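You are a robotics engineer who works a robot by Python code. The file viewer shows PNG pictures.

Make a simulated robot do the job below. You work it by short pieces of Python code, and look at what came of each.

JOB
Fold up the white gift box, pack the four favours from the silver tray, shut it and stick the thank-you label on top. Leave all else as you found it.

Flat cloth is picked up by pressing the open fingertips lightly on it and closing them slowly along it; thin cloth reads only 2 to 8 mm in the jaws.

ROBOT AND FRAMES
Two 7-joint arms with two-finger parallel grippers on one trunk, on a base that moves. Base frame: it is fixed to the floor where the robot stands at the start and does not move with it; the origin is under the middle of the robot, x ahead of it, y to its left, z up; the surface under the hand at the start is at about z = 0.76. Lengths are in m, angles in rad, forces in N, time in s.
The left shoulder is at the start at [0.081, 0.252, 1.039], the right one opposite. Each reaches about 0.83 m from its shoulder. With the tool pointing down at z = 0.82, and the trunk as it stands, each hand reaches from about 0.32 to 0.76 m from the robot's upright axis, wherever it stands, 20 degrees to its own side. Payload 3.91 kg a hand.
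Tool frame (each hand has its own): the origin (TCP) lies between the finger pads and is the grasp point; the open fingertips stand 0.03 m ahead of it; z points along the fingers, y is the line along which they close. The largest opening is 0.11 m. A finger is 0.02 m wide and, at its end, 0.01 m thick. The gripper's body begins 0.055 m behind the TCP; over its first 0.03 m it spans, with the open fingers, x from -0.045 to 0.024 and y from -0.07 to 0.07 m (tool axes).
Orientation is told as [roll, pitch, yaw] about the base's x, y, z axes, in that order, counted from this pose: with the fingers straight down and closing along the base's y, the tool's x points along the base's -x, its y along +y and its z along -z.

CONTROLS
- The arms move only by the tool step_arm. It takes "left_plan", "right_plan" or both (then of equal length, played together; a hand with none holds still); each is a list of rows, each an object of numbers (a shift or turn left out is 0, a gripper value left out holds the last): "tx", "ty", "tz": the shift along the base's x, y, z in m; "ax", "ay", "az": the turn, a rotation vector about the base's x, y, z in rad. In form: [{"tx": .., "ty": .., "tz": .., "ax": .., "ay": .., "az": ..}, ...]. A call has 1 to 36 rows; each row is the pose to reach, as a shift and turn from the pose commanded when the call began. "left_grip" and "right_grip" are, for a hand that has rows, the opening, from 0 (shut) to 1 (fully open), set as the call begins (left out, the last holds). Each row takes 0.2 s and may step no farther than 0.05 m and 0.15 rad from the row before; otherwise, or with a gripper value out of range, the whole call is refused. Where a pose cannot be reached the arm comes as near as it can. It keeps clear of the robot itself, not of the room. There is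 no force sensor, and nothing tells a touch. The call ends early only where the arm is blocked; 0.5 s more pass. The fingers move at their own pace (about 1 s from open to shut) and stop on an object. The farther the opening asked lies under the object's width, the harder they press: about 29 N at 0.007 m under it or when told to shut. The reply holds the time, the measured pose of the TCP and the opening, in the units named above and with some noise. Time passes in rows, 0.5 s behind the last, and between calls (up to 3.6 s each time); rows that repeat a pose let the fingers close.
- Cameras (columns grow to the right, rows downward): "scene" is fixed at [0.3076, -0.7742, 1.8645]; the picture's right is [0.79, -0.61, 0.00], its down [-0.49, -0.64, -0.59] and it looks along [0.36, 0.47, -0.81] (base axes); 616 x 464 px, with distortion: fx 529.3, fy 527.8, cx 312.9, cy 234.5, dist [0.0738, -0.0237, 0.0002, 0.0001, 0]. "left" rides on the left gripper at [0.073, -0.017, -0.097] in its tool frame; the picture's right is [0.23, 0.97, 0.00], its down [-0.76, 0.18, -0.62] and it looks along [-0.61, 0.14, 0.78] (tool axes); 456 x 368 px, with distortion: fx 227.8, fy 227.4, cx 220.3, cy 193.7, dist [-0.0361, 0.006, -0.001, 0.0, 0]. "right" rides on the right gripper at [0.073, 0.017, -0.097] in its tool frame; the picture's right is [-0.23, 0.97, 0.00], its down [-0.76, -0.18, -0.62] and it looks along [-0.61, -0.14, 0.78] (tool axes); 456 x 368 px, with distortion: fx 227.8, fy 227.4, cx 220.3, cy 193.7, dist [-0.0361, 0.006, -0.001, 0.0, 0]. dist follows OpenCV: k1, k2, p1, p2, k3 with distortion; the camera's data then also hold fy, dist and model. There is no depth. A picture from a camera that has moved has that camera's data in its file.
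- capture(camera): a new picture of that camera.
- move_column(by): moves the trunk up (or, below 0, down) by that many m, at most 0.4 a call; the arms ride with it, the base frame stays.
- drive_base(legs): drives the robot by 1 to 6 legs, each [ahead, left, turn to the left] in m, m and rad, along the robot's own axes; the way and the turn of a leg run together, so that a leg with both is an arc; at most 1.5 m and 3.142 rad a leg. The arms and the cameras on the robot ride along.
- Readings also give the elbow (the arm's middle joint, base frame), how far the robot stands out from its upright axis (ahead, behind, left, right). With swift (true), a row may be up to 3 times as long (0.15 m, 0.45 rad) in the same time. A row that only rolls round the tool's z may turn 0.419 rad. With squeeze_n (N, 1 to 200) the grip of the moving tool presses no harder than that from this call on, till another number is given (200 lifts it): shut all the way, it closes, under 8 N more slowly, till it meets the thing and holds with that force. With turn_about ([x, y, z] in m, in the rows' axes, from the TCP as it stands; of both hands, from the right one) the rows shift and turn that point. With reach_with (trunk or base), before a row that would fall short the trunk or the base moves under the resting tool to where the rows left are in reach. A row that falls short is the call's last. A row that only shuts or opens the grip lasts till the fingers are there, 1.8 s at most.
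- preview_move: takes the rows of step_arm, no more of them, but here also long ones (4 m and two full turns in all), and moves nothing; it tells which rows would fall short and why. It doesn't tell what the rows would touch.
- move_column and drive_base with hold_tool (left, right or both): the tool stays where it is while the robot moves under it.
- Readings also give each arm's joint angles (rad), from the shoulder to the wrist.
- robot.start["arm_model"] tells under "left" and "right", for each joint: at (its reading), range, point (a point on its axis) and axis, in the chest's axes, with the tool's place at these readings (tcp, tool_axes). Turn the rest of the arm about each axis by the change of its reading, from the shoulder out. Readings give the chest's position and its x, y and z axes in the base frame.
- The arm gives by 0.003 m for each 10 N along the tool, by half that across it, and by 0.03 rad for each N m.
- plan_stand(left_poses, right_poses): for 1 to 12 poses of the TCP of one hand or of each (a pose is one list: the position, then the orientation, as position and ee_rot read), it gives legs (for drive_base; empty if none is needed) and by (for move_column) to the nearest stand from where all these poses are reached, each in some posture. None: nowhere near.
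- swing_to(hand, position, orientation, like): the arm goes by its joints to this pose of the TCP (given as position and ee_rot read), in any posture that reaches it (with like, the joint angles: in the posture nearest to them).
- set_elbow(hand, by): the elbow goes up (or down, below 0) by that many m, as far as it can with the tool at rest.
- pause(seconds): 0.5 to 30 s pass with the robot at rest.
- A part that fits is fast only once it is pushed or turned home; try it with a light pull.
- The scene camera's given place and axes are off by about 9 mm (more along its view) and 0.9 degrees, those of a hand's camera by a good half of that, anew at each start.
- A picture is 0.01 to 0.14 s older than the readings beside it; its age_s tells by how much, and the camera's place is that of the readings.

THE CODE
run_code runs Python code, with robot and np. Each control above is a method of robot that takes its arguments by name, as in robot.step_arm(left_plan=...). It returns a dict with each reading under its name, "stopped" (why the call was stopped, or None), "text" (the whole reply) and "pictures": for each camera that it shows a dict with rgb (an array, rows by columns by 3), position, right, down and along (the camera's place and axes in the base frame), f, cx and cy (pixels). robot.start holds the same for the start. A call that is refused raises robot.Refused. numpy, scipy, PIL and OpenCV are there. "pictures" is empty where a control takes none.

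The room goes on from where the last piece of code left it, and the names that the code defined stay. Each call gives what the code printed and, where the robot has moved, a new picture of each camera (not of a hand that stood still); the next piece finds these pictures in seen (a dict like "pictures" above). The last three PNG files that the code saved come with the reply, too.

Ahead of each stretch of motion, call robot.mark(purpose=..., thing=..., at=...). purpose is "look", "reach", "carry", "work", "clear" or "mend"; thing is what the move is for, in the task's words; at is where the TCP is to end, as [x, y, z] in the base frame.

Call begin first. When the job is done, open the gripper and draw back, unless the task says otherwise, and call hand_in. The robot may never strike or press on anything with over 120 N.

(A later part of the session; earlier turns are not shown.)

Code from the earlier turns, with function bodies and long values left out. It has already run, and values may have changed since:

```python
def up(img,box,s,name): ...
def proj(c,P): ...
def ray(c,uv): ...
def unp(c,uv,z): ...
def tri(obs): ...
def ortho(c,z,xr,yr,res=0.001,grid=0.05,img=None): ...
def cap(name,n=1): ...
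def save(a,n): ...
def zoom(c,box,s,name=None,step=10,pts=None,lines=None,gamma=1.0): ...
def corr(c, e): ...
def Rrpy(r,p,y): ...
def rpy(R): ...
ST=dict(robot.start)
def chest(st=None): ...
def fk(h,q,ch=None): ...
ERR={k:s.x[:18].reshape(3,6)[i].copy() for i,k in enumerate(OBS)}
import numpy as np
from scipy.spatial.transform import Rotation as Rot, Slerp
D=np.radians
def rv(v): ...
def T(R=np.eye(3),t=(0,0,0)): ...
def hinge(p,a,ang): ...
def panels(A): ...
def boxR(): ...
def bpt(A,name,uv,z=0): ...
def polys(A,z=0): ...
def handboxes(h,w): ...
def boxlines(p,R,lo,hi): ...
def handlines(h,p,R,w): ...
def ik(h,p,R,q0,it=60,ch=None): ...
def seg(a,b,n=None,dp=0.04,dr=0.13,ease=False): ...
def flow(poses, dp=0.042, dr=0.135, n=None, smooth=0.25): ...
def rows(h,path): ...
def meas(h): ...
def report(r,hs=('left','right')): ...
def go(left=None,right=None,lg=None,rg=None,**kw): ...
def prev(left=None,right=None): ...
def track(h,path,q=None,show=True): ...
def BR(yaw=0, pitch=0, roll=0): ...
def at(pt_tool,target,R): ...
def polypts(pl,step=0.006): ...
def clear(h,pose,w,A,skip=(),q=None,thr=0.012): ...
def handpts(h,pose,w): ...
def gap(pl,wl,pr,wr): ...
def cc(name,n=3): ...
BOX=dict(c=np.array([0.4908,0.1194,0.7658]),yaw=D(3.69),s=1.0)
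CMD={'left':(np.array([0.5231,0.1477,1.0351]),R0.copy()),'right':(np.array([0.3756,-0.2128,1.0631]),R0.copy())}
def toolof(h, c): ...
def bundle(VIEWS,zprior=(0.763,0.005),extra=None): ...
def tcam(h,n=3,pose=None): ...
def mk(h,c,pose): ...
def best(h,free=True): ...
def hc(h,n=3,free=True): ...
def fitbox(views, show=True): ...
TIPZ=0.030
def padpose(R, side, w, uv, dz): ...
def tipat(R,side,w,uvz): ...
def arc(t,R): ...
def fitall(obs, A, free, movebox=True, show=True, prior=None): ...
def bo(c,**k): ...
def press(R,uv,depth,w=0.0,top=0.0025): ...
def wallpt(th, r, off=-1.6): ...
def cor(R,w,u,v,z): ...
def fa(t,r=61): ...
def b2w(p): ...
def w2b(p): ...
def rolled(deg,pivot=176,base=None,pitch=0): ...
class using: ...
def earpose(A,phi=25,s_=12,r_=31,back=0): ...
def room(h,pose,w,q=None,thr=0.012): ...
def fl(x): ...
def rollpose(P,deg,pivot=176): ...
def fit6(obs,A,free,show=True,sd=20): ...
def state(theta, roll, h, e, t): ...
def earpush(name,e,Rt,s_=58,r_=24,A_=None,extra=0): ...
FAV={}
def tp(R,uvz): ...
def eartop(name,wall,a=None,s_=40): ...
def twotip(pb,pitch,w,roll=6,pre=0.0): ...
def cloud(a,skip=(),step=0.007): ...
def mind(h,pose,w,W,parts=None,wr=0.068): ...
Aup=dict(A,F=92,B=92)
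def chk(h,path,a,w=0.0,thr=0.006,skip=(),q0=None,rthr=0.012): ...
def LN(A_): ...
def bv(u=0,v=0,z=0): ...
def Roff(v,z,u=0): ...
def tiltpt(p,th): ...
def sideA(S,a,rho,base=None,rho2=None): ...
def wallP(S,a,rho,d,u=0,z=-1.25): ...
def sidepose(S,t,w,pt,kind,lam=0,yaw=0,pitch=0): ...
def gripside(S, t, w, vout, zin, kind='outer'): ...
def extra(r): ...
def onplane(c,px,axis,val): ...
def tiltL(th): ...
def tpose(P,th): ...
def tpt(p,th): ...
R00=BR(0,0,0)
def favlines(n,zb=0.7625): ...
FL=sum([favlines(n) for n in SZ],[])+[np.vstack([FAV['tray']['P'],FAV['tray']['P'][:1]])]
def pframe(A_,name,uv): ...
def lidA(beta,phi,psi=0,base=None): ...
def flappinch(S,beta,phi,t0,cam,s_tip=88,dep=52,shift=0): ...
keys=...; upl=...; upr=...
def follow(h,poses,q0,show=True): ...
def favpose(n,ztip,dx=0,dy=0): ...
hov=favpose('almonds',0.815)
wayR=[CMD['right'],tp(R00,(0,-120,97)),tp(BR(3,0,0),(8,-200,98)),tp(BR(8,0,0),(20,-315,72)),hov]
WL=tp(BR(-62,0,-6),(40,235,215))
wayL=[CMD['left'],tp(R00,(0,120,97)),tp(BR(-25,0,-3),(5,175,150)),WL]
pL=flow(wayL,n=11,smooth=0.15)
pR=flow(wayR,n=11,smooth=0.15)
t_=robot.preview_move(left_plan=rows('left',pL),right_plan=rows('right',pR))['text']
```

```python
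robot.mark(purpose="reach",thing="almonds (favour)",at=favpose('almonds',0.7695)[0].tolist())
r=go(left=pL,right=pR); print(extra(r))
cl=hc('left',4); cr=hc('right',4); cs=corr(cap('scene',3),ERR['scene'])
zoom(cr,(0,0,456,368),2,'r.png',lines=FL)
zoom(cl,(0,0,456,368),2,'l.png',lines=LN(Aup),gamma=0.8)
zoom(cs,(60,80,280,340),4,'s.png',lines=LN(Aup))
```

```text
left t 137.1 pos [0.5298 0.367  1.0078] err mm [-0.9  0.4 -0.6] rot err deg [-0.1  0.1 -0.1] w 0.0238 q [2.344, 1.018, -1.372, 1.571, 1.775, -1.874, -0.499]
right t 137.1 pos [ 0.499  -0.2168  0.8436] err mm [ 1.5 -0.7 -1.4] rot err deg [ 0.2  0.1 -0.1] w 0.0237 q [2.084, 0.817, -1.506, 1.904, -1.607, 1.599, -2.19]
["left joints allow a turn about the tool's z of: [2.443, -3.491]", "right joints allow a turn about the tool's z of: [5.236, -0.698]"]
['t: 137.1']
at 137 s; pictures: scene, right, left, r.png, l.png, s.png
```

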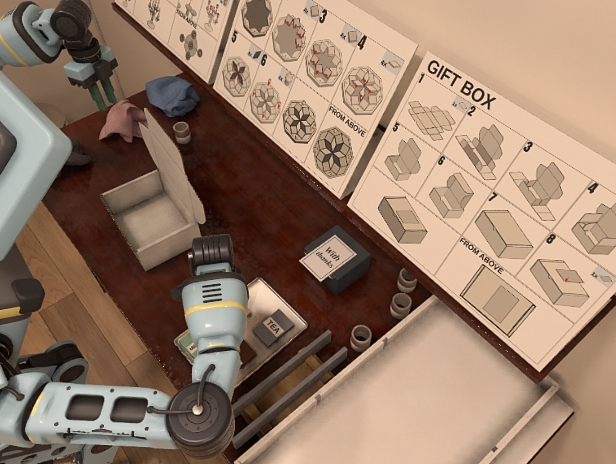

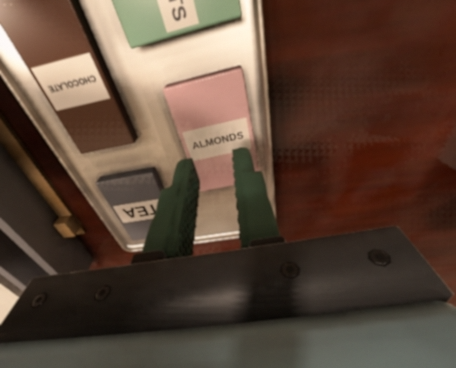

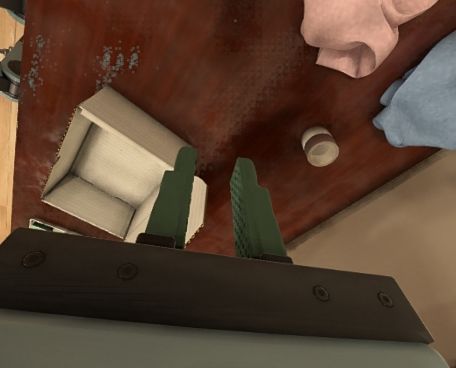

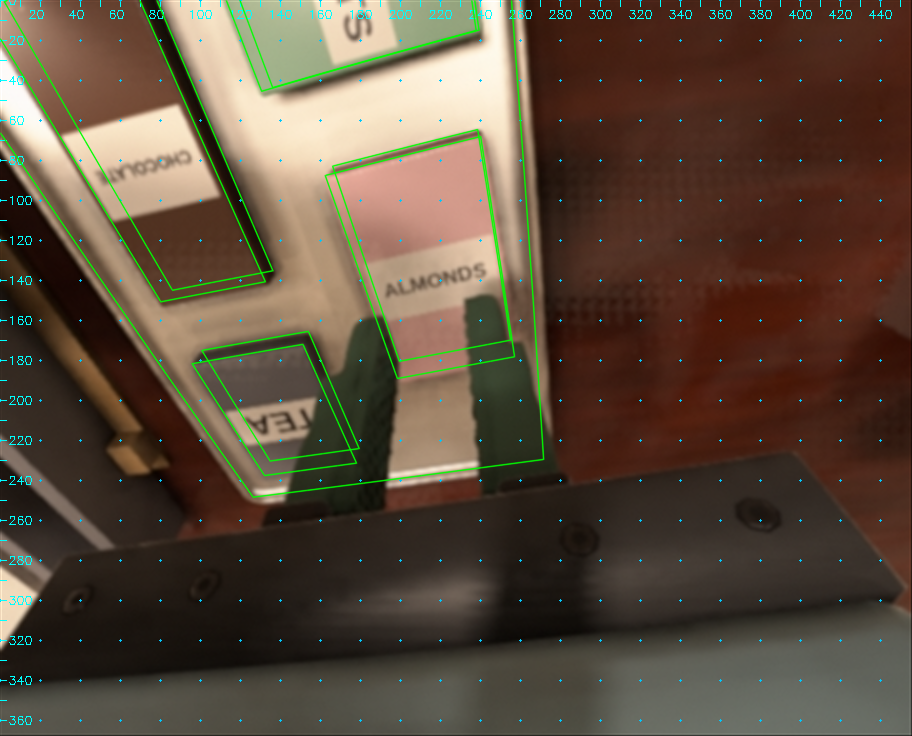

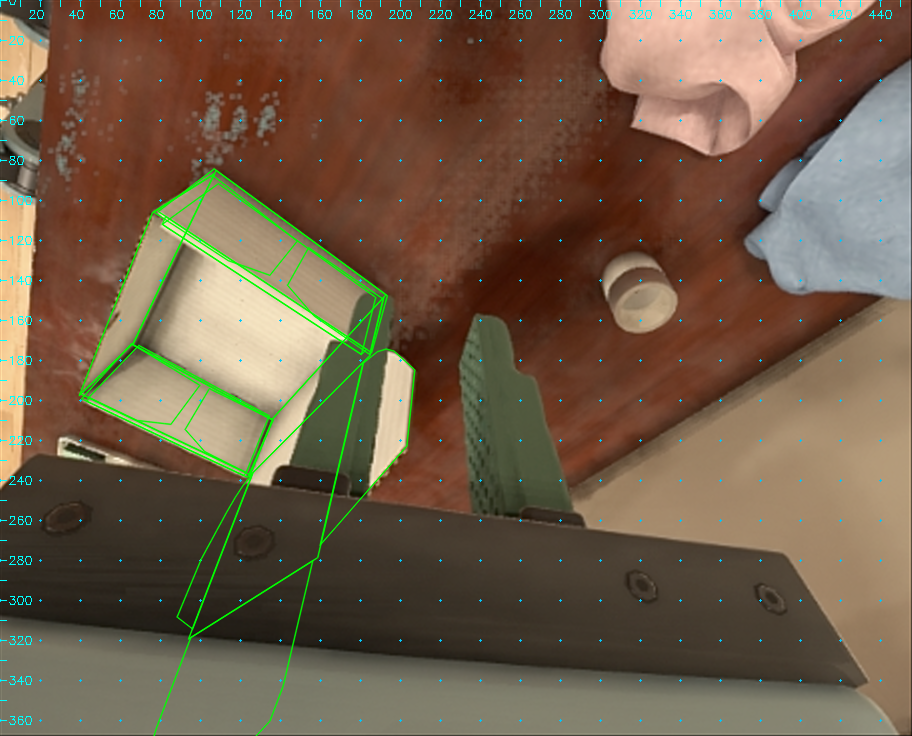

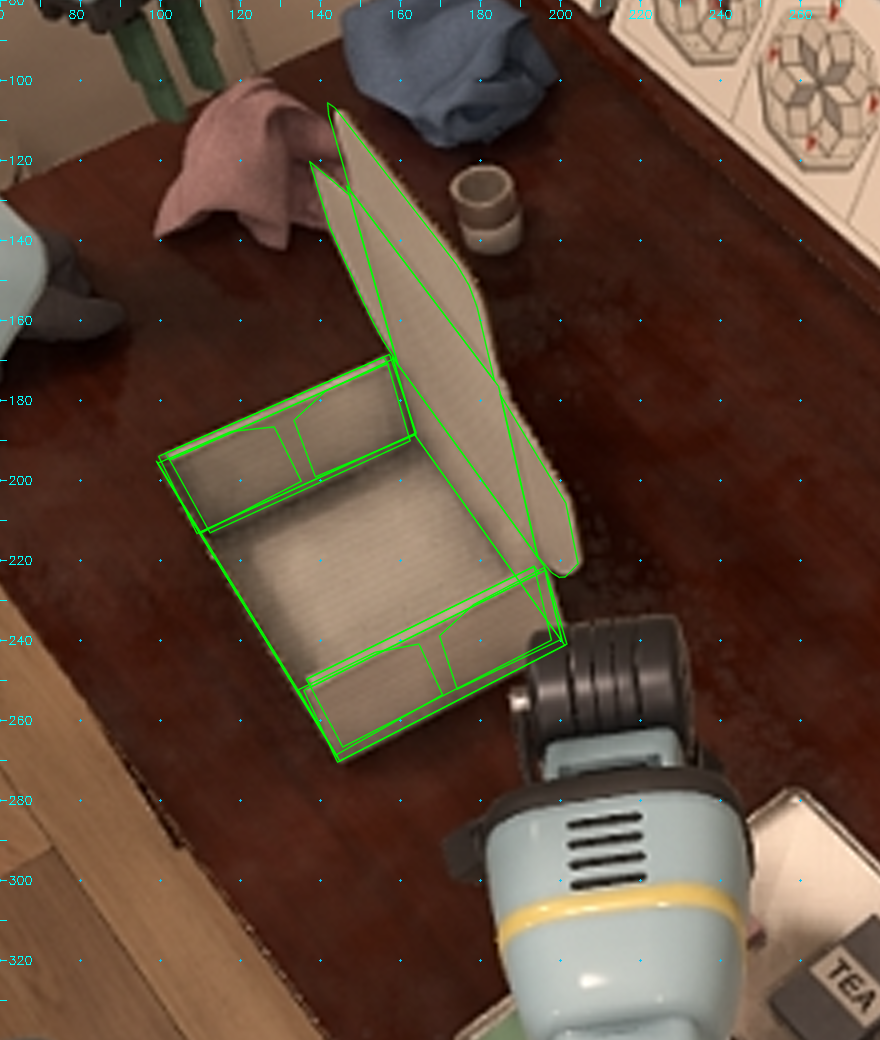

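```python
g_=favpose('almonds',0.7692)
r=go(right=seg(CMD['right'],g_,n=4,ease=True),rg=0.063/0.11)
r=go(right=[g_],rg=0.0,squeeze_n=12)
cr=hc('right',4,False)
zoom(cr,(0,0,456,368),2,'r.png',lines=FL)
```

```text
left t 138.2 pos [0.5298 0.3672 1.0074] err mm [-0.9  0.6 -1. ] rot err deg [-0.1  0.2  0.2] w 0.0238 q [2.344, 1.018, -1.374, 1.571, 1.773, -1.873, -0.497]
right t 138.2 pos [ 0.4977 -0.2153  0.8005] err mm [0.2 0.8 1.3] rot err deg [ 0.2  0.1 -0.1] w 0.0624 q [2.004, 0.813, -1.539, 1.895, -1.689, 1.529, -2.192]
["right joints allow a turn about the tool's z of: [5.236, -0.698]"]
left t 139.4 pos [0.5298 0.3671 1.0074] err mm [-0.9  0.5 -1. ] rot err deg [-0.   0.1 -0. ] w 0.0238 q [2.344, 1.018, -1.374, 1.571, 1.773, -1.873, -0.497]
right t 139.4 pos [ 0.4973 -0.2167  0.7994] err mm [-0.2 -0.6  0.2] rot err deg [ 0.2 -0.1 -0.2] w 0.0544 q [2.002, 0.817, -1.539, 1.901, -1.695, 1.525, -2.19]
["right joints allow a turn about the tool's z of: [5.236, -0.698]"]
at 139 s; pictures: scene, right, r.png
```

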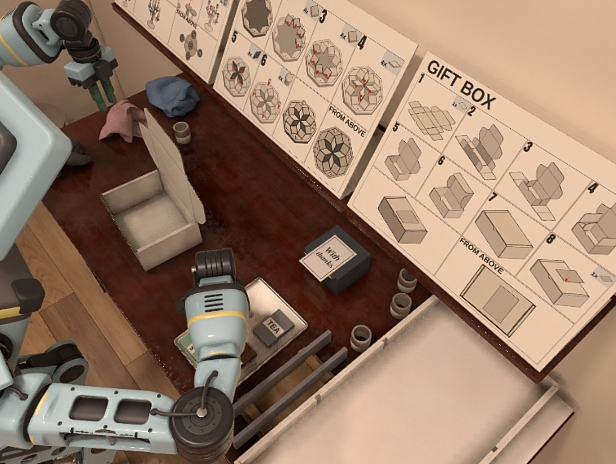

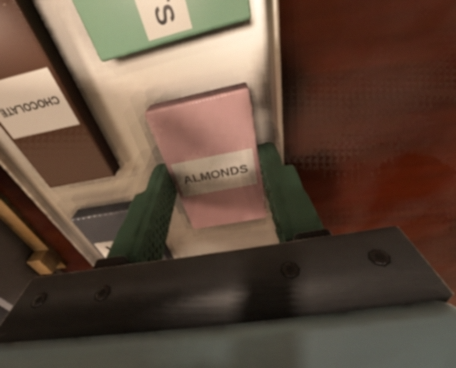

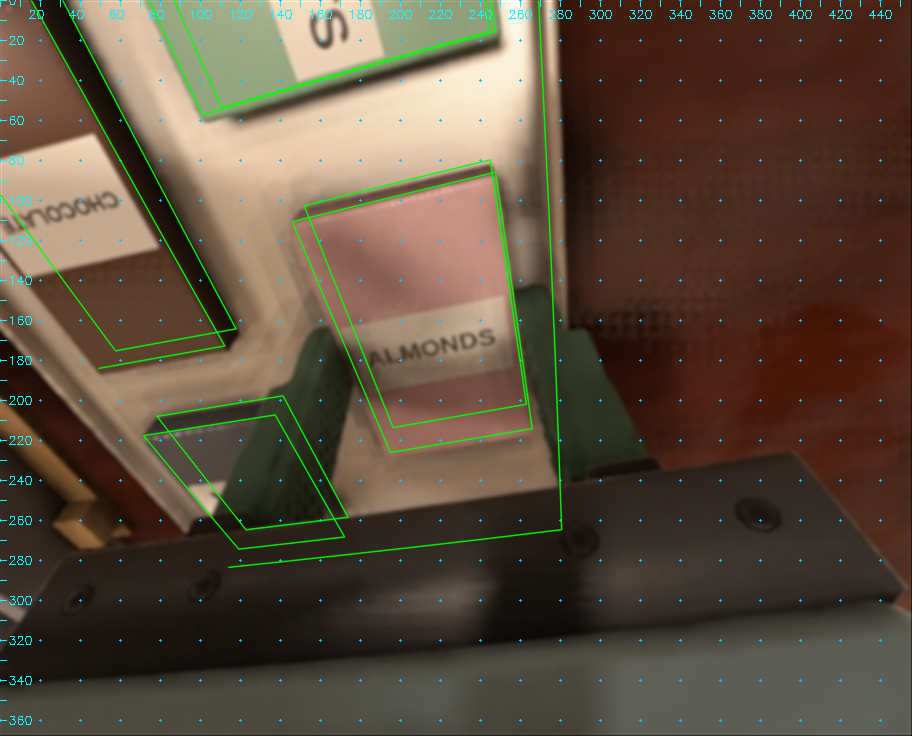

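```python
def carrypath(vt,ztip,ut=0,n=None):
    P0_=CMD['right']; t0_=w2b(P0_[0]+P0_[1][:,2]*TIPZ)
    zb=(ztip-BOX['c'][2])*1e3
    way=[P0_,(P0_[0]+np.array([0,0,0.03]),P0_[1]),tp(BR(5,0,0),(t0_[0]*0.35,-245,92)),tp(BR(1,0,0),(0,-165,106))]
    if vt>0: way+=[tp(R00,(ut,-50,106)),tp(R00,(ut,vt-8,80)),tp(R00,(ut,vt,45))]
    else: way+=[tp(R00,(ut,-62,106)),tp(R00,(ut,vt,88)),tp(R00,(ut,vt,50))]
    fin_=tp(R00,(ut,vt,zb))
    p_=flow(way+[(fin_[0]+np.array([0,0,0.008]),R00)],n=n or (16 if vt>0 else 14),smooth=0.12)+[(fin_[0]+np.array([0,0,0.002]),R00),fin_]
    return p_
pc=carrypath(42,0.7708)
for P_ in pc: print(w2b(P_[0]+P_[1][:,2]*TIPZ).round(0),fl(clear('right',P_,0.054,Aup,thr=0.012)),round(gap(CMD['left'],0.024,P_,0.054)))
t_=robot.preview_move(right_plan=rows('right',pc))['text']; print(t_)
assert 'every row is in reach' in t_
robot.mark(purpose="carry",thing="almonds (favour)",at=pc[-1][0].tolist())
r=go(right=pc)
cr=hc('right',4,False); cl=hc('left',3)
zoom(cr,(0,0,456,368),2,'r.png',lines=LN(Aup),gamma=0.8)
zoom(cl,(0,60,240,260),4,'l.png',gamma=0.8)
```

```text
[  25. -341.   25.] [] 453
[  22. -322.   48.] [] 432
[  17. -293.   64.] [] 402
[  12. -265.   81.] [] 372
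[   8. -234.   94.] [] 342
[   4. -201.  100.] [] 308
[   1. -168.  105.] [] 275
[   0. -135.  106.] [] 242
[   0. -101.  106.] [] 208
[  0. -67. 106.] [] 174
[  0. -35. 101.] [] 141
[ 0. -2. 91.] [] 108
[-0. 29. 81.] [] 77
[ 0. 40. 53.] [] 70
[ 0. 42. 28.] [] 77
[ 0. 42. 17.] [] 82
[ 0. 42. 11.] [('base', 'f+', 11.0), ('base', 'f-', 11.0)] 84
[ 0. 42.  9.] [('base', 'f+', 9.0), ('base', 'f-', 9.0)] 86
right hand would fall short: row 13, 14, 15, 16, 17, 18 (row 13: the arm would meet the robot's body; short by 0.004 m and 0.0 rad; no clear posture reaches the last pose from here; it does with the base 0.1 m ahead and 0.0 to the left; it does with the tool turned by [0.192, 0.175, 0.0] rad about the base axes; with reach_with the robot looks for a place from which the rows are in reach)
Traceback (most recent call last):
  File "code106", line 13, in <module>
    assert 'every row is in reach' in t_
           ^^^^^^^^^^^^^^^^^^^^^^^^^^^^^
AssertionError
at 139 s; pictures: scene
```

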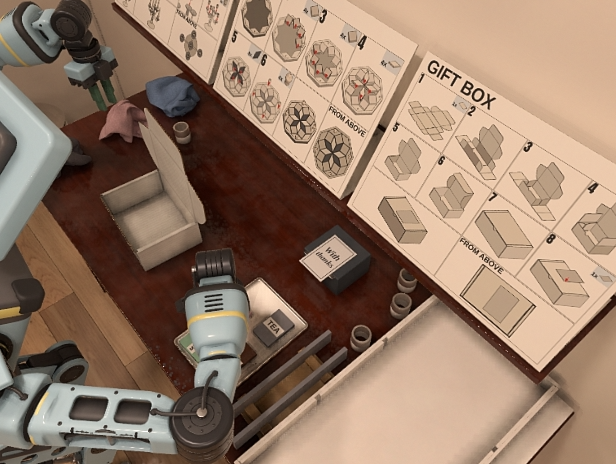

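```python
for ut in (0,8):
  for vt in (15,22,28,34):
    pc=carrypath(vt,0.7708,ut=ut)
    t_=robot.preview_move(right_plan=rows('right',pc))['text']; print(ut,vt,t_[:150])
for roll in (3,5,7):
    pc=[(P_[0],Rot.from_rotvec(boxR()[:,0]*D(roll)).as_matrix()@P_[1]) for P_ in carrypath(40,0.7708)]
    t_=robot.preview_move(right_plan=rows('right',pc))['text']; print('roll',roll,t_[:150])
```

```text
0 15 every row is in reach
0 22 every row is in reach
0 28 every row is in reach
0 34 right hand would fall short: row 14, 15 (row 14: the arm would meet the robot's body; short by 0.01 m and 0.0 rad; another posture of the arm reaches 
8 15 every row is in reach
8 22 every row is in reach
8 28 every row is in reach
8 34 right hand would fall short: row 14, 15, 16, 17, 18 (row 14: the arm would meet the robot's body; short by 0.019 m and 0.0 rad; no clear posture reach
roll 3 every row is in reach
roll 5 every row is in reach
roll 7 every row is in reach
at 139 s; pictures: scene
```

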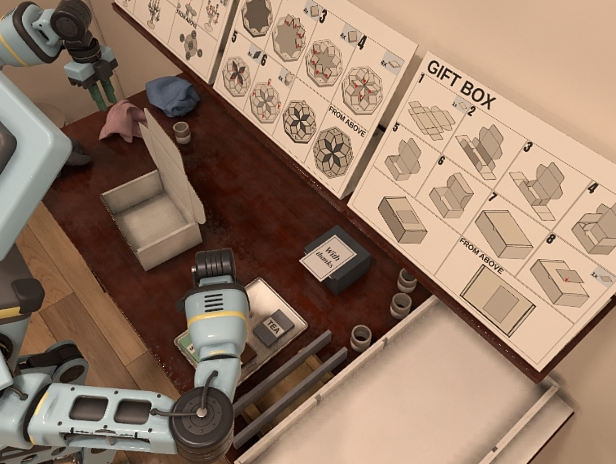

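```python
pc=carrypath(25,0.7708,n=15)
for P_ in pc[8:]: print(w2b(P_[0]+P_[1][:,2]*TIPZ).round(0),fl(clear('right',P_,0.054,Aup,thr=0.012)))
t_=robot.preview_move(right_plan=rows('right',pc))['text']; print(t_)
assert 'every row is in reach' in t_
robot.mark(purpose="carry",thing="almonds (favour)",at=pc[-1][0].tolist())
r=go(right=pc)
cr=hc('right',4,False); cl=hc('left',3)
zoom(cr,(0,0,456,368),2,'r.png',lines=LN(Aup),gamma=0.8)
zoom(cl,(0,60,240,260),4,'l.png',gamma=0.8)
```

```text
[  0. -91. 106.] []
[  0. -56. 106.] []
[ -0. -23.  95.] []
[ 0. 10. 82.] []
[ 0. 23. 54.] []
[ 0. 25. 28.] []
[ 0. 25. 17.] []
[-0. 25. 11.] [('base', 'f+', 11.0), ('base', 'f-', 11.0)]
[-0. 25.  9.] [('base', 'f+', 9.0), ('base', 'f-', 9.0)]
every row is in reach
left t 143.0 pos [0.5285 0.3674 1.0079] err mm [-2.2  0.8 -0.5] rot err deg [-0.   0.1 -0. ] w 0.0238 q [2.344, 1.018, -1.372, 1.571, 1.773, -1.874, -0.497]
right t 143.0 pos [0.484  0.1546 0.7997] err mm [ 0.3  1.4 -1.2] rot err deg [0.1 0.1 0.1] w 0.0544 q [2.051, -0.248, -1.604, 1.117, -1.655, 1.517, -1.744]
["right joints allow a turn about the tool's z of: [4.712, -1.222]"]
at 143 s; pictures: scene, right, r.png, l.png
```

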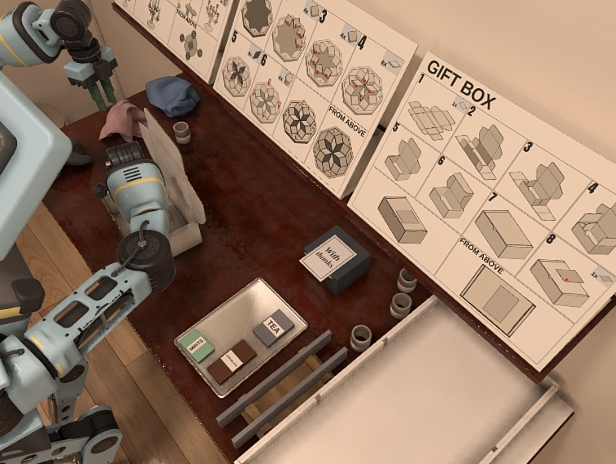

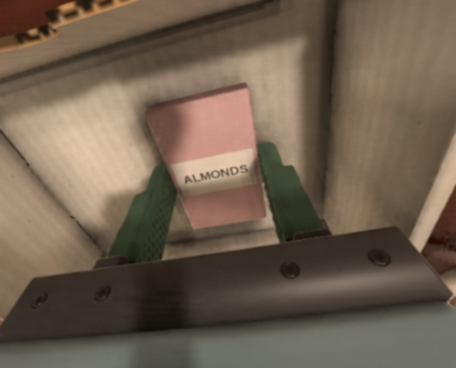

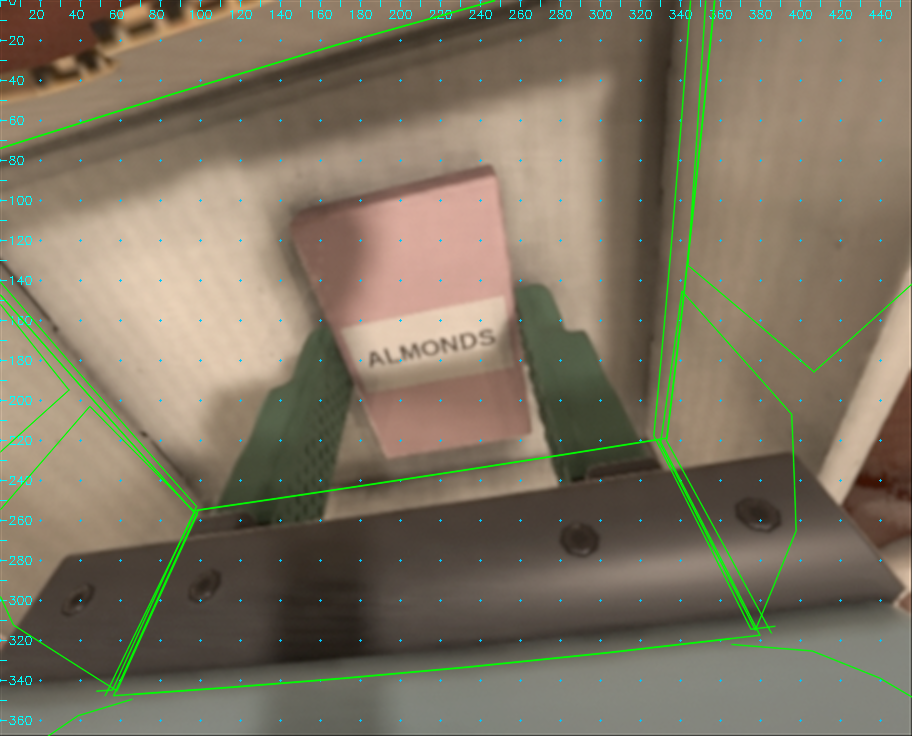

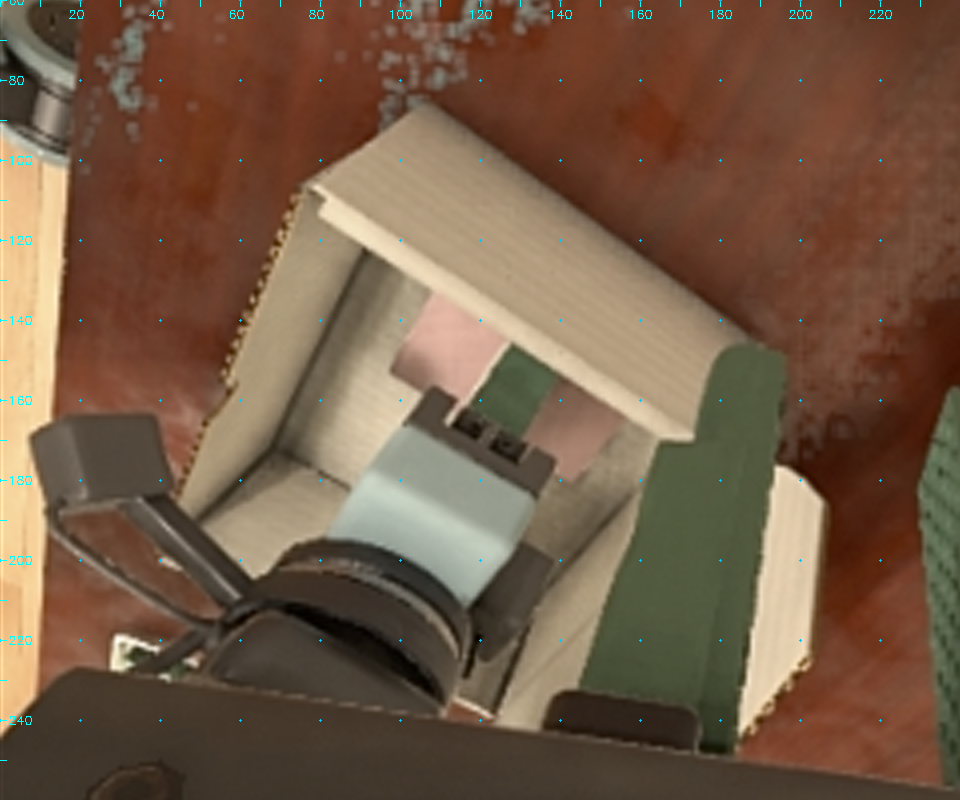

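```python
def outpath(n_next,hz=0.812,n=None):
    P0_=CMD['right']; t0_=w2b(P0_[0]+P0_[1][:,2]*TIPZ)
    hov=favpose(n_next,hz); th=w2b(hov[0]+hov[1][:,2]*TIPZ)
    way=[(P0_[0]+np.array([0,0,0.008]),P0_[1]),tp(R00,(t0_[0],t0_[1],50))]
    if t0_[1]>0: way+=[tp(R00,(0,t0_[1]-25,85)),tp(R00,(0,-55,99))]
    else: way+=[tp(R00,(0,t0_[1],90)),tp(R00,(0,t0_[1]-25,101))]
    way+=[tp(BR(2,0,0),(min(0,th[0]*0.2),-175,100)),tp(BR(5,0,0),(th[0]*0.35,-265,90)),(hov[0]+np.array([0,0.025,0.018]),hov[1]),hov]
    return [P0_,way[0]]+flow(way,n=n or 14,smooth=0.12)
po=outpath('choc',n=15)
for P_ in po: print(w2b(P_[0]+P_[1][:,2]*TIPZ).round(0),fl(clear('right',P_,0.062,Aup,skip=('base',),thr=0.012)),fl(room('right',P_,0.062)))
t_=robot.preview_move(right_plan=rows('right',po))['text']; print(t_)
assert 'every row is in reach' in t_
robot.mark(purpose="reach",thing="chocolate (favour)",at=favpose('choc',0.766)[0].tolist())
r=go(right=po,rg=0.062/0.11)
cr=hc('right',4); cl=hc('left',3)
zoom(cr,(0,0,456,368),2,'r.png',lines=FL)
zoom(cl,(0,60,240,260),4,'l.png',gamma=0.8)
```

```text
[-0. 25.  9.] [] [('table', 'hand', 10.0)]
[-0. 25. 17.] [] []
[ 0. 25. 37.] [] []
[ 0. 11. 70.] [] []
[  0. -18.  90.] [] []
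[ -0. -55.  98.] [] []
[ -1. -93.  99.] [] []
[  -3. -132.  100.] [] []
[  -4. -170.  100.] [] []
[  -5. -208.   96.] [] []
[  -7. -245.   92.] [] []
[  -9. -283.   87.] [] []
[ -13. -321.   81.] [] []
[ -17. -359.   75.] [] []
[ -20. -397.   70.] [] []
[ -21. -424.   58.] [] []
[ -21. -435.   50.] [] []
every row is in reach
left t 147.4 pos [0.5286 0.3675 1.0083] err mm [-2.1  0.9 -0.1] rot err deg [-0.1  0.1  0. ] w 0.0238 q [2.334, 1.019, -1.377, 1.573, 1.77, -1.866, -0.501]
right t 147.4 pos [ 0.4474 -0.3105  0.842 ] err mm [-0.8 -0.8 -0. ] rot err deg [ 0.1 -0.2  0.1] w 0.0623 q [2.014, 1.141, -1.459, 2.093, -1.627, 1.585, -2.293]
["right joints allow a turn about the tool's z of: [5.236, -0.698]"]
at 147 s; pictures: scene, right, r.png, l.png
```

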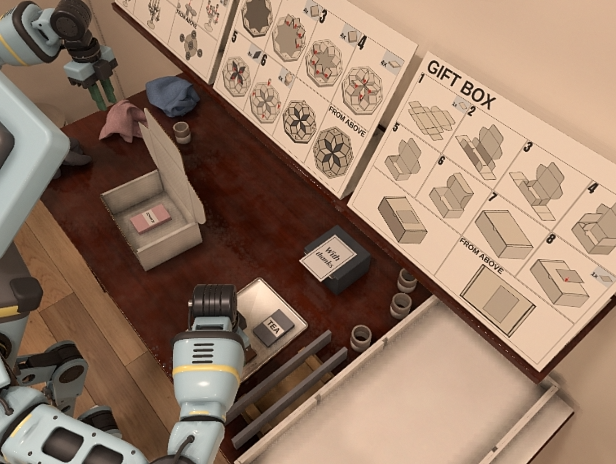

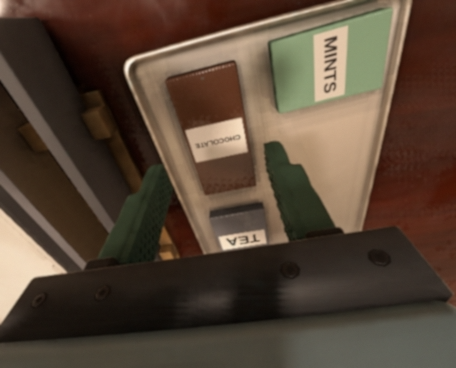

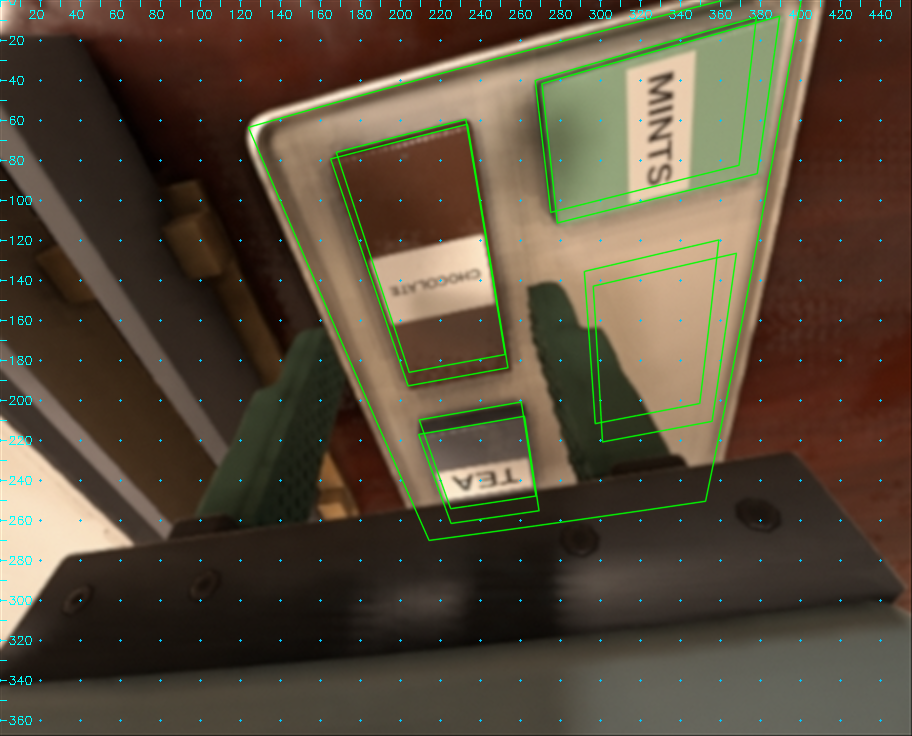

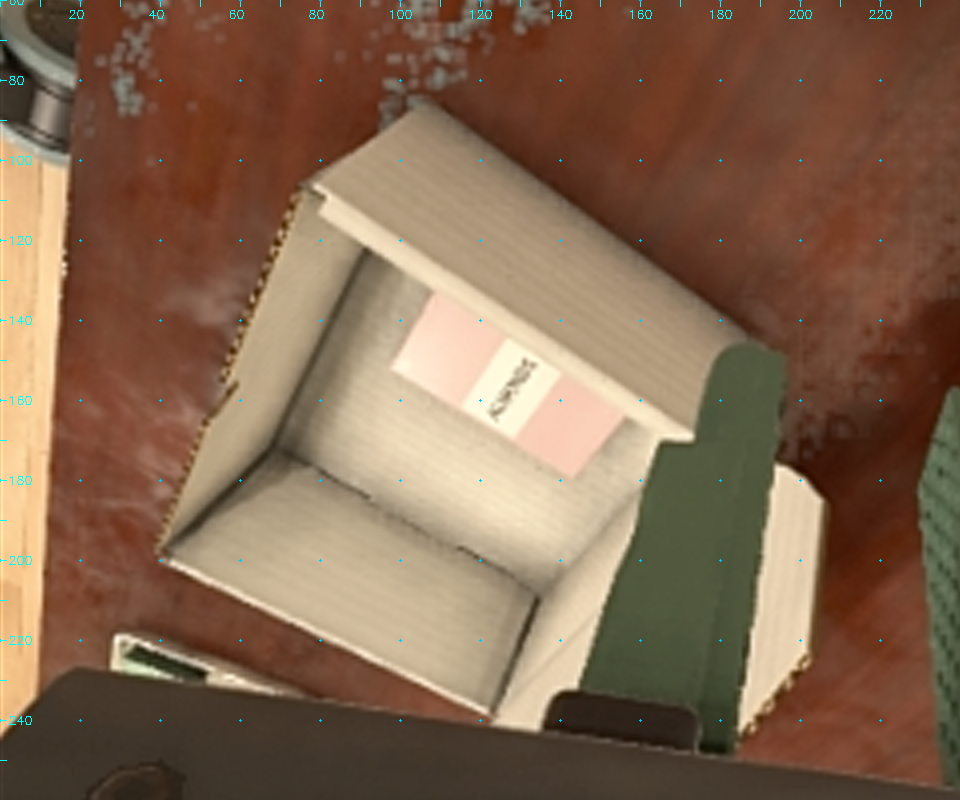

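```python
g_=favpose('choc',0.7662)
r=go(right=seg(CMD['right'],g_,n=4,ease=True),rg=0.057/0.11)
r=go(right=[g_],rg=0.0,squeeze_n=12)
w_=r['right_gripper_width']; assert 0.042<w_<0.051, w_
pc=carrypath(-52,0.7675,n=16)
for P_ in pc: print(w2b(P_[0]+P_[1][:,2]*TIPZ).round(0),fl(clear('right',P_,0.047,Aup,skip=('base',),thr=0.012)))
t_=robot.preview_move(right_plan=rows('right',pc))['text']; print(t_)
assert 'every row is in reach' in t_
robot.mark(purpose="carry",thing="chocolate (favour)",at=pc[-1][0].tolist())
r=go(right=pc)
cr=hc('right',4,False); cl=hc('left',3)
zoom(cl,(0,60,240,260),4,'l.png',gamma=0.8)
```

```text
left t 148.8 pos [0.5287 0.3674 1.0084] err mm [-2.   0.8  0. ] rot err deg [-0.1  0.2  0.1] w 0.0238 q [2.334, 1.019, -1.377, 1.573, 1.77, -1.866, -0.501]
right t 148.8 pos [ 0.4473 -0.3083  0.7959] err mm [-0.9  1.4 -0.3] rot err deg [ 0.2  0.1 -0.1] w 0.0573 q [1.923, 1.129, -1.497, 2.072, -1.717, 1.499, -2.297]
["right joints allow a turn about the tool's z of: [5.236, -0.698]"]
left t 149.8 pos [0.5287 0.3674 1.0084] err mm [-2.   0.8  0. ] rot err deg [-0.1  0.2  0.1] w 0.0238 q [2.34, 1.018, -1.374, 1.571, 1.772, -1.871, -0.499]
right t 149.8 pos [ 0.4492 -0.3093  0.7959] err mm [ 1.   0.4 -0.3] rot err deg [ 0.2  0.1 -0.1] w 0.0476 q [1.974, 1.133, -1.545, 2.075, -1.702, 1.487, -2.292]
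["right joints allow a turn about the tool's z of: [5.236, -0.698]"]
[ -21. -435.   23.] []
[ -19. -413.   41.] []
[ -17. -380.   51.] []
[ -15. -347.   61.] []
[ -12. -314.   71.] []
[ -10. -280.   81.] []
[  -7. -247.   91.] []
[  -4. -213.   98.] []
[  -1. -179.  103.] []
[  -0. -145.  106.] []
[  -0. -110.  106.] []
[  0. -76. 106.] []
[ -0. -53.  87.] []
[  0. -52.  52.] [('rR', 'g-', 8.4), ('iR', 'g-', 8.4)]
[  0. -52.  25.] [('eBR', 'g-', 11.4), ('eFR', 'g-', 11.4), ('rR', 'g-', 8.4), ('iR', 'g-', 8.4)]
[  0. -52.  14.] [('eBR', 'g-', 11.4), ('eFR', 'g-', 11.4), ('rR', 'g-', 8.4), ('iR', 'g-', 8.4)]
[  0. -52.   8.] [('eBR', 'g-', 11.4), ('eFR', 'g-', 11.4), ('rR', 'g-', 8.4), ('iR', 'g-', 8.4)]
[  0. -52.   6.] [('eBR', 'g-', 11.4), ('eFR', 'g-', 11.4), ('rR', 'g-', 8.4), ('iR', 'g-', 8.4)]
every row is in reach
left t 153.7 pos [0.5287 0.3674 1.0084] err mm [-2.   0.8  0. ] rot err deg [-0.1  0.2  0.1] w 0.0238 q [2.34, 1.018, -1.374, 1.571, 1.772, -1.871, -0.499]
right t 153.7 pos [0.4808 0.0757 0.796 ] err mm [-0.5  0.  -1.5] rot err deg [ 0.2 -0.1  0.1] w 0.0476 q [2.037, 0.009, -1.602, 1.44, -1.684, 1.52, -1.676]
["right joints allow a turn about the tool's z of: [4.887, -1.222]"]
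at 154 s; pictures: scene, right, l.png
```

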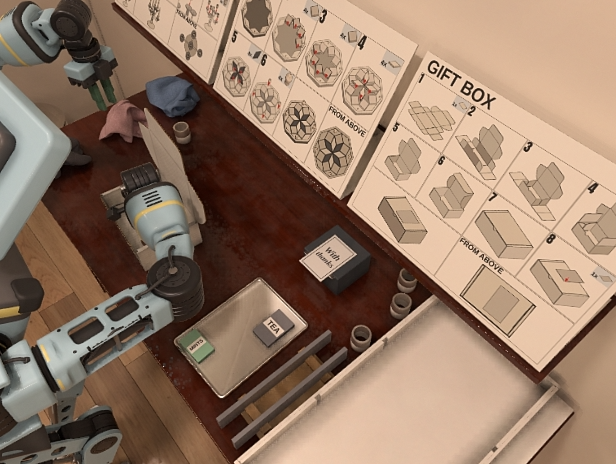

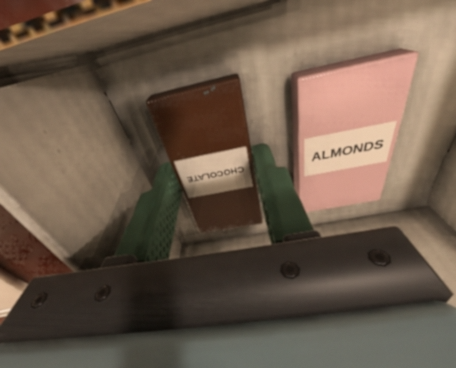

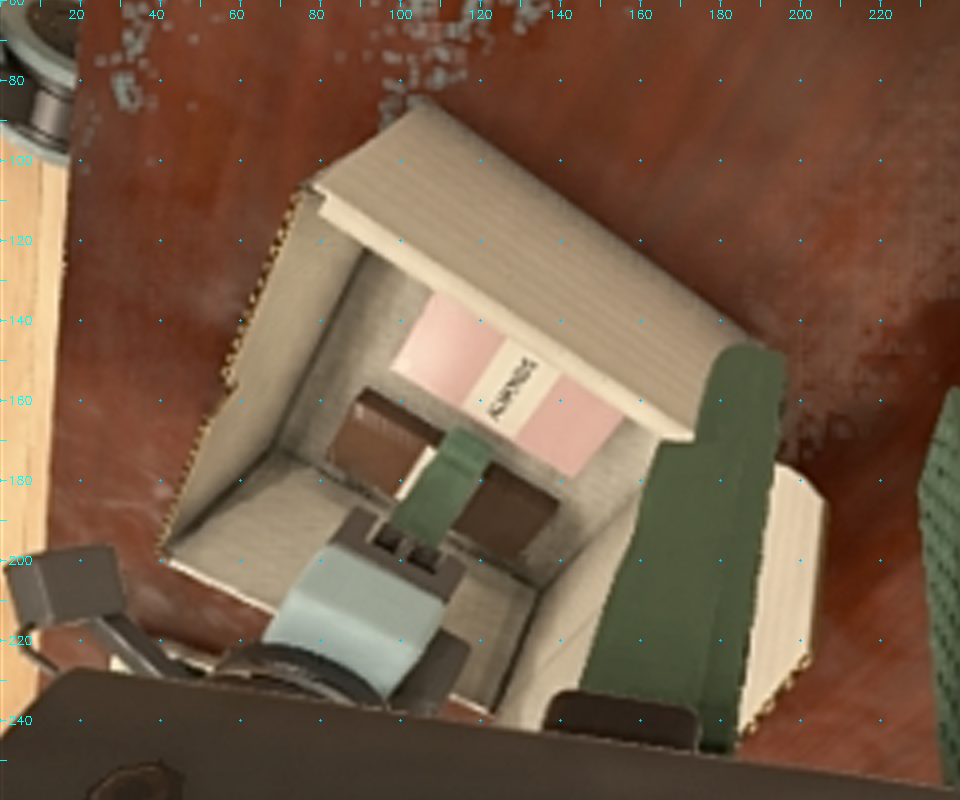

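```python
def T3(a,b):
    t_=tri([a,b]); t_=t_[0] if isinstance(t_,tuple) else t_; return w2b(t_).round(1)
print('almonds',T3((cr,(297,74)),(cl,(98,152.3))),T3((cr,(299,210)),(cl,(143.5,178.8))))
print('choc',T3((cr,(146.5,101.5)),(cl,(82.3,174))),T3((cr,(238,77)),(cl,(88.3,161))),T3((cr,(260,223)),(cl,(137,188.5))))
po=outpath('tea',n=14)
for P_ in po: print(w2b(P_[0]+P_[1][:,2]*TIPZ).round(0),fl(clear('right',P_,0.055,Aup,skip=('base',),thr=0.012)),fl(room('right',P_,0.055)))
t_=robot.preview_move(right_plan=rows('right',po))['text']; print(t_)
assert 'every row is in reach' in t_
robot.mark(purpose="reach",thing="tea (favour)",at=favpose('tea',0.766)[0].tolist())
r=go(right=po,rg=0.055/0.11)
cr=hc('right',4); cl=hc('left',3)
zoom(cr,(0,0,456,368),2,'r.png',lines=FL)
zoom(cl,(0,60,240,260),4,'l.png',gamma=0.8)
```

```text
almonds [-43.9  -2.8  14. ] [44.2 -2.2 12.2]
choc [-48.2 -75.4  11.9] [-49.6 -29.6  17.9] [ 46.2 -30.3  15.9]
[  0. -52.   6.] [('eBR', 'g-', 7.4), ('eFR', 'g-', 7.4), ('oR', 'g-', 10.9), ('rR', 'g-', 4.4), ('iR', 'g-', 4.4)] [('table', 'hand', 7.0)]
[  0. -52.  14.] [('eBR', 'g-', 7.4), ('eFR', 'g-', 7.4), ('oR', 'g-', 10.9), ('rR', 'g-', 4.4), ('iR', 'g-', 4.4)] []
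[  0. -52.  33.] [('eBR', 'g-', 7.4), ('eFR', 'g-', 7.4), ('oR', 'g-', 10.9), ('rR', 'g-', 4.4), ('iR', 'g-', 4.4)] []
[  0. -52.  70.] [] []
[  0. -67.  97.] [] []
[   0. -104.  101.] [] []
[   0. -141.  100.] [] []
[   2. -177.  100.] [] []
[  14. -213.   96.] [] []
[  27. -248.   92.] [] []
[  41. -282.   87.] [] []
[  57. -316.   81.] [] []
[  73. -350.   75.] [] []
[  89. -383.   69.] [] []
[  95. -409.   57.] [] []
[  95. -419.   50.] [] []
every row is in reach
left t 157.5 pos [0.5286 0.3674 1.0084] err mm [-2.1  0.8  0. ] rot err deg [-0.   0.1  0.1] w 0.0238 q [2.34, 1.018, -1.374, 1.571, 1.773, -1.871, -0.499]
right t 157.5 pos [ 0.5665 -0.2976  0.8415] err mm [ 0.9 -0.3 -0.5] rot err deg [ 0.2  0.1 -0. ] w 0.0556 q [2.059, 0.855, -1.471, 1.602, -1.628, 1.6, -2.503]
["right joints allow a turn about the tool's z of: [5.411, -0.349]"]
at 158 s; pictures: scene, right, r.png, l.png
```

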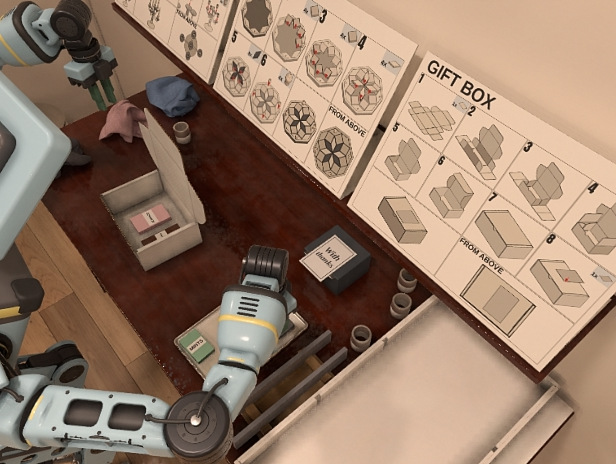

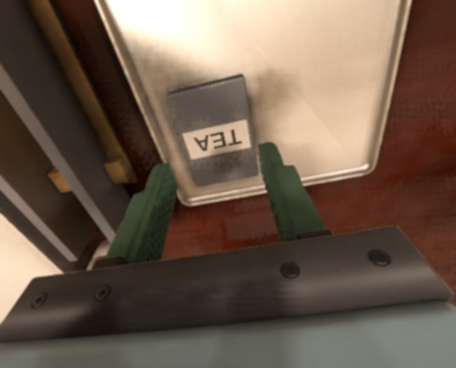

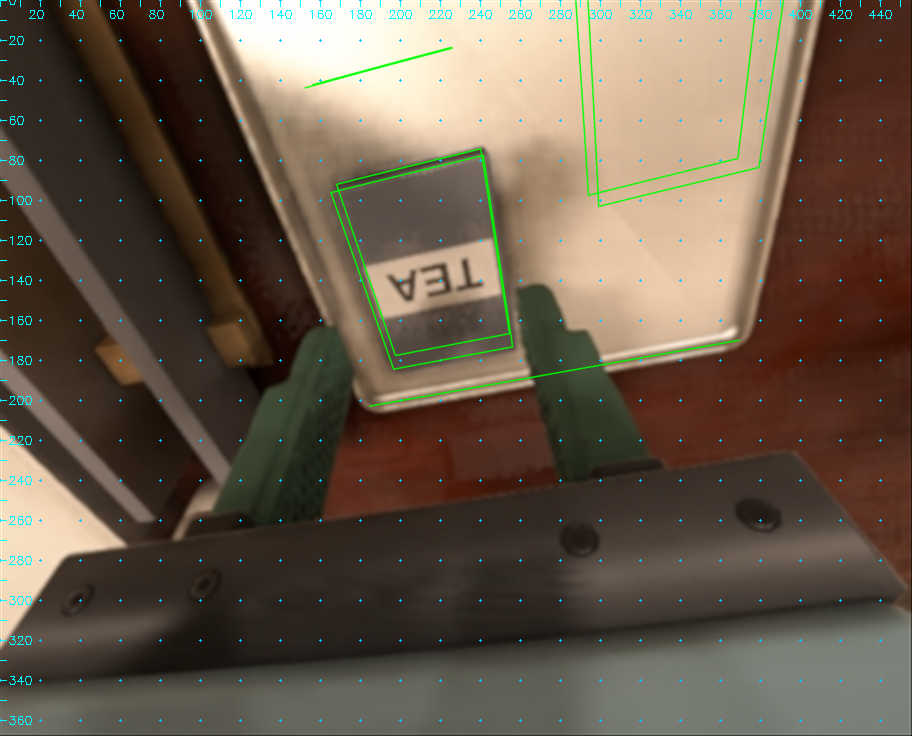

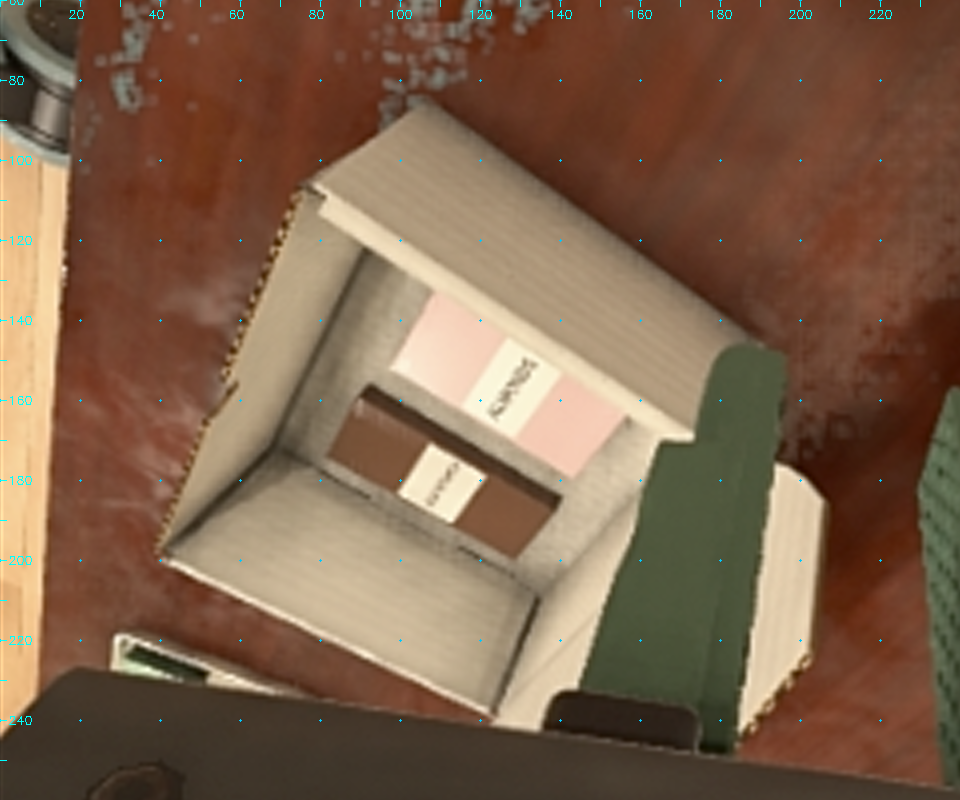

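```python
def height(c,pb,pt):
    b=unp(c,pb,BOX['c'][2]+0.00125)
    zs=np.arange(5,20,0.25); e=[np.linalg.norm(np.array(proj(c,b+np.array([0,0,z*1e-3])))-pt) for z in zs]
    return zs[int(np.argmin(e))],round(min(e),2),w2b(b).round(1)
print(height(cl,(91.7,155.6),(88.5,160.6)),height(cl,(140,184),(137.3,188.7)))
g_=favpose('tea',0.7665)
r=go(right=seg(CMD['right'],g_,n=4,ease=True),rg=0.063/0.11)
r=go(right=[g_],rg=0.0,squeeze_n=12)
w_=r['right_gripper_width']; assert 0.048<w_<0.058, w_
pc=carrypath(-50,0.7665+0.0007+0.012+0.0005,n=15)
for P_ in pc: print(w2b(P_[0]+P_[1][:,2]*TIPZ).round(0),fl(clear('right',P_,0.054,Aup,skip=('base',),thr=0.012)))
t_=robot.preview_move(right_plan=rows('right',pc))['text']; print(t_)
assert 'every row is in reach' in t_
robot.mark(purpose="carry",thing="tea (favour)",at=pc[-1][0].tolist())
r=go(right=pc)
cr=hc('right',4,False); cl=hc('left',3)
zoom(cl,(0,60,240,260),4,'l.png',gamma=0.8)
```

```text
(np.float64(14.25), np.float64(0.79), array([-50.4, -30.9,   1.2])) (np.float64(14.5), np.float64(0.36), array([ 47.7, -30.5,   1.2]))
left t 158.7 pos [0.5287 0.3674 1.0084] err mm [-2.   0.8  0. ] rot err deg [-0.1  0.1  0.1] w 0.0238 q [2.339, 1.019, -1.374, 1.571, 1.772, -1.869, -0.499]
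right t 158.7 pos [ 0.5651 -0.2971  0.7944] err mm [-0.5  0.2 -2.1] rot err deg [ 0.2  0.2 -0. ] w 0.0636 q [1.997, 0.848, -1.522, 1.585, -1.674, 1.504, -2.508]
["right joints allow a turn about the tool's z of: [5.411, -0.349]"]
left t 159.9 pos [0.5286 0.3675 1.0084] err mm [-2.1  0.9  0. ] rot err deg [-0.1  0.1  0.1] w 0.0238 q [2.339, 1.019, -1.374, 1.571, 1.772, -1.869, -0.499]
right t 159.9 pos [ 0.5656 -0.2974  0.796 ] err mm [-0.  -0.1 -0.5] rot err deg [ 0.2  0.2 -0. ] w 0.0537 q [1.997, 0.848, -1.52, 1.587, -1.672, 1.506, -2.506]
["right joints allow a turn about the tool's z of: [5.411, -0.349]"]
[  95. -419.   24.] []
[  87. -396.   42.] []
[  75. -363.   53.] []
[  63. -330.   64.] []
[  52. -296.   75.] []
[  40. -263.   86.] []
[  27. -230.   95.] []
[  14. -197.  100.] []
[   1. -164.  106.] []
[  -0. -128.  106.] []
[ -0. -91. 106.] []
[  0. -59. 100.] []
[  0. -50.  68.] []
[  0. -50.  39.] [('eBR', 'g-', 9.9), ('eFR', 'g-', 9.9), ('rR', 'g-', 6.9), ('iR', 'g-', 6.9)]
[  0. -50.  26.] [('eBR', 'g-', 9.9), ('eFR', 'g-', 9.9), ('rR', 'g-', 6.9), ('iR', 'g-', 6.9)]
[  0. -50.  20.] [('eBR', 'g-', 9.9), ('eFR', 'g-', 9.9), ('rR', 'g-', 6.9), ('iR', 'g-', 6.9)]
[  0. -50.  18.] [('eBR', 'g-', 9.9), ('eFR', 'g-', 9.9), ('rR', 'g-', 6.9), ('iR', 'g-', 6.9)]
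every row is in reach
left t 163.6 pos [0.5287 0.3674 1.0084] err mm [-2.   0.8  0. ] rot err deg [-0.1  0.1  0.1] w 0.0238 q [2.344, 1.018, -1.372, 1.569, 1.773, -1.874, -0.499]
right t 163.6 pos [0.4828 0.0762 0.8085] err mm [ 1.4 -1.5 -1.3] rot err deg [ 0.1 -0.1  0. ] w 0.0537 q [2.053, 0.0, -1.581, 1.433, -1.669, 1.548, -1.676]
["right joints allow a turn about the tool's z of: [4.712, -1.222]"]
at 164 s; pictures: scene, right, l.png
```

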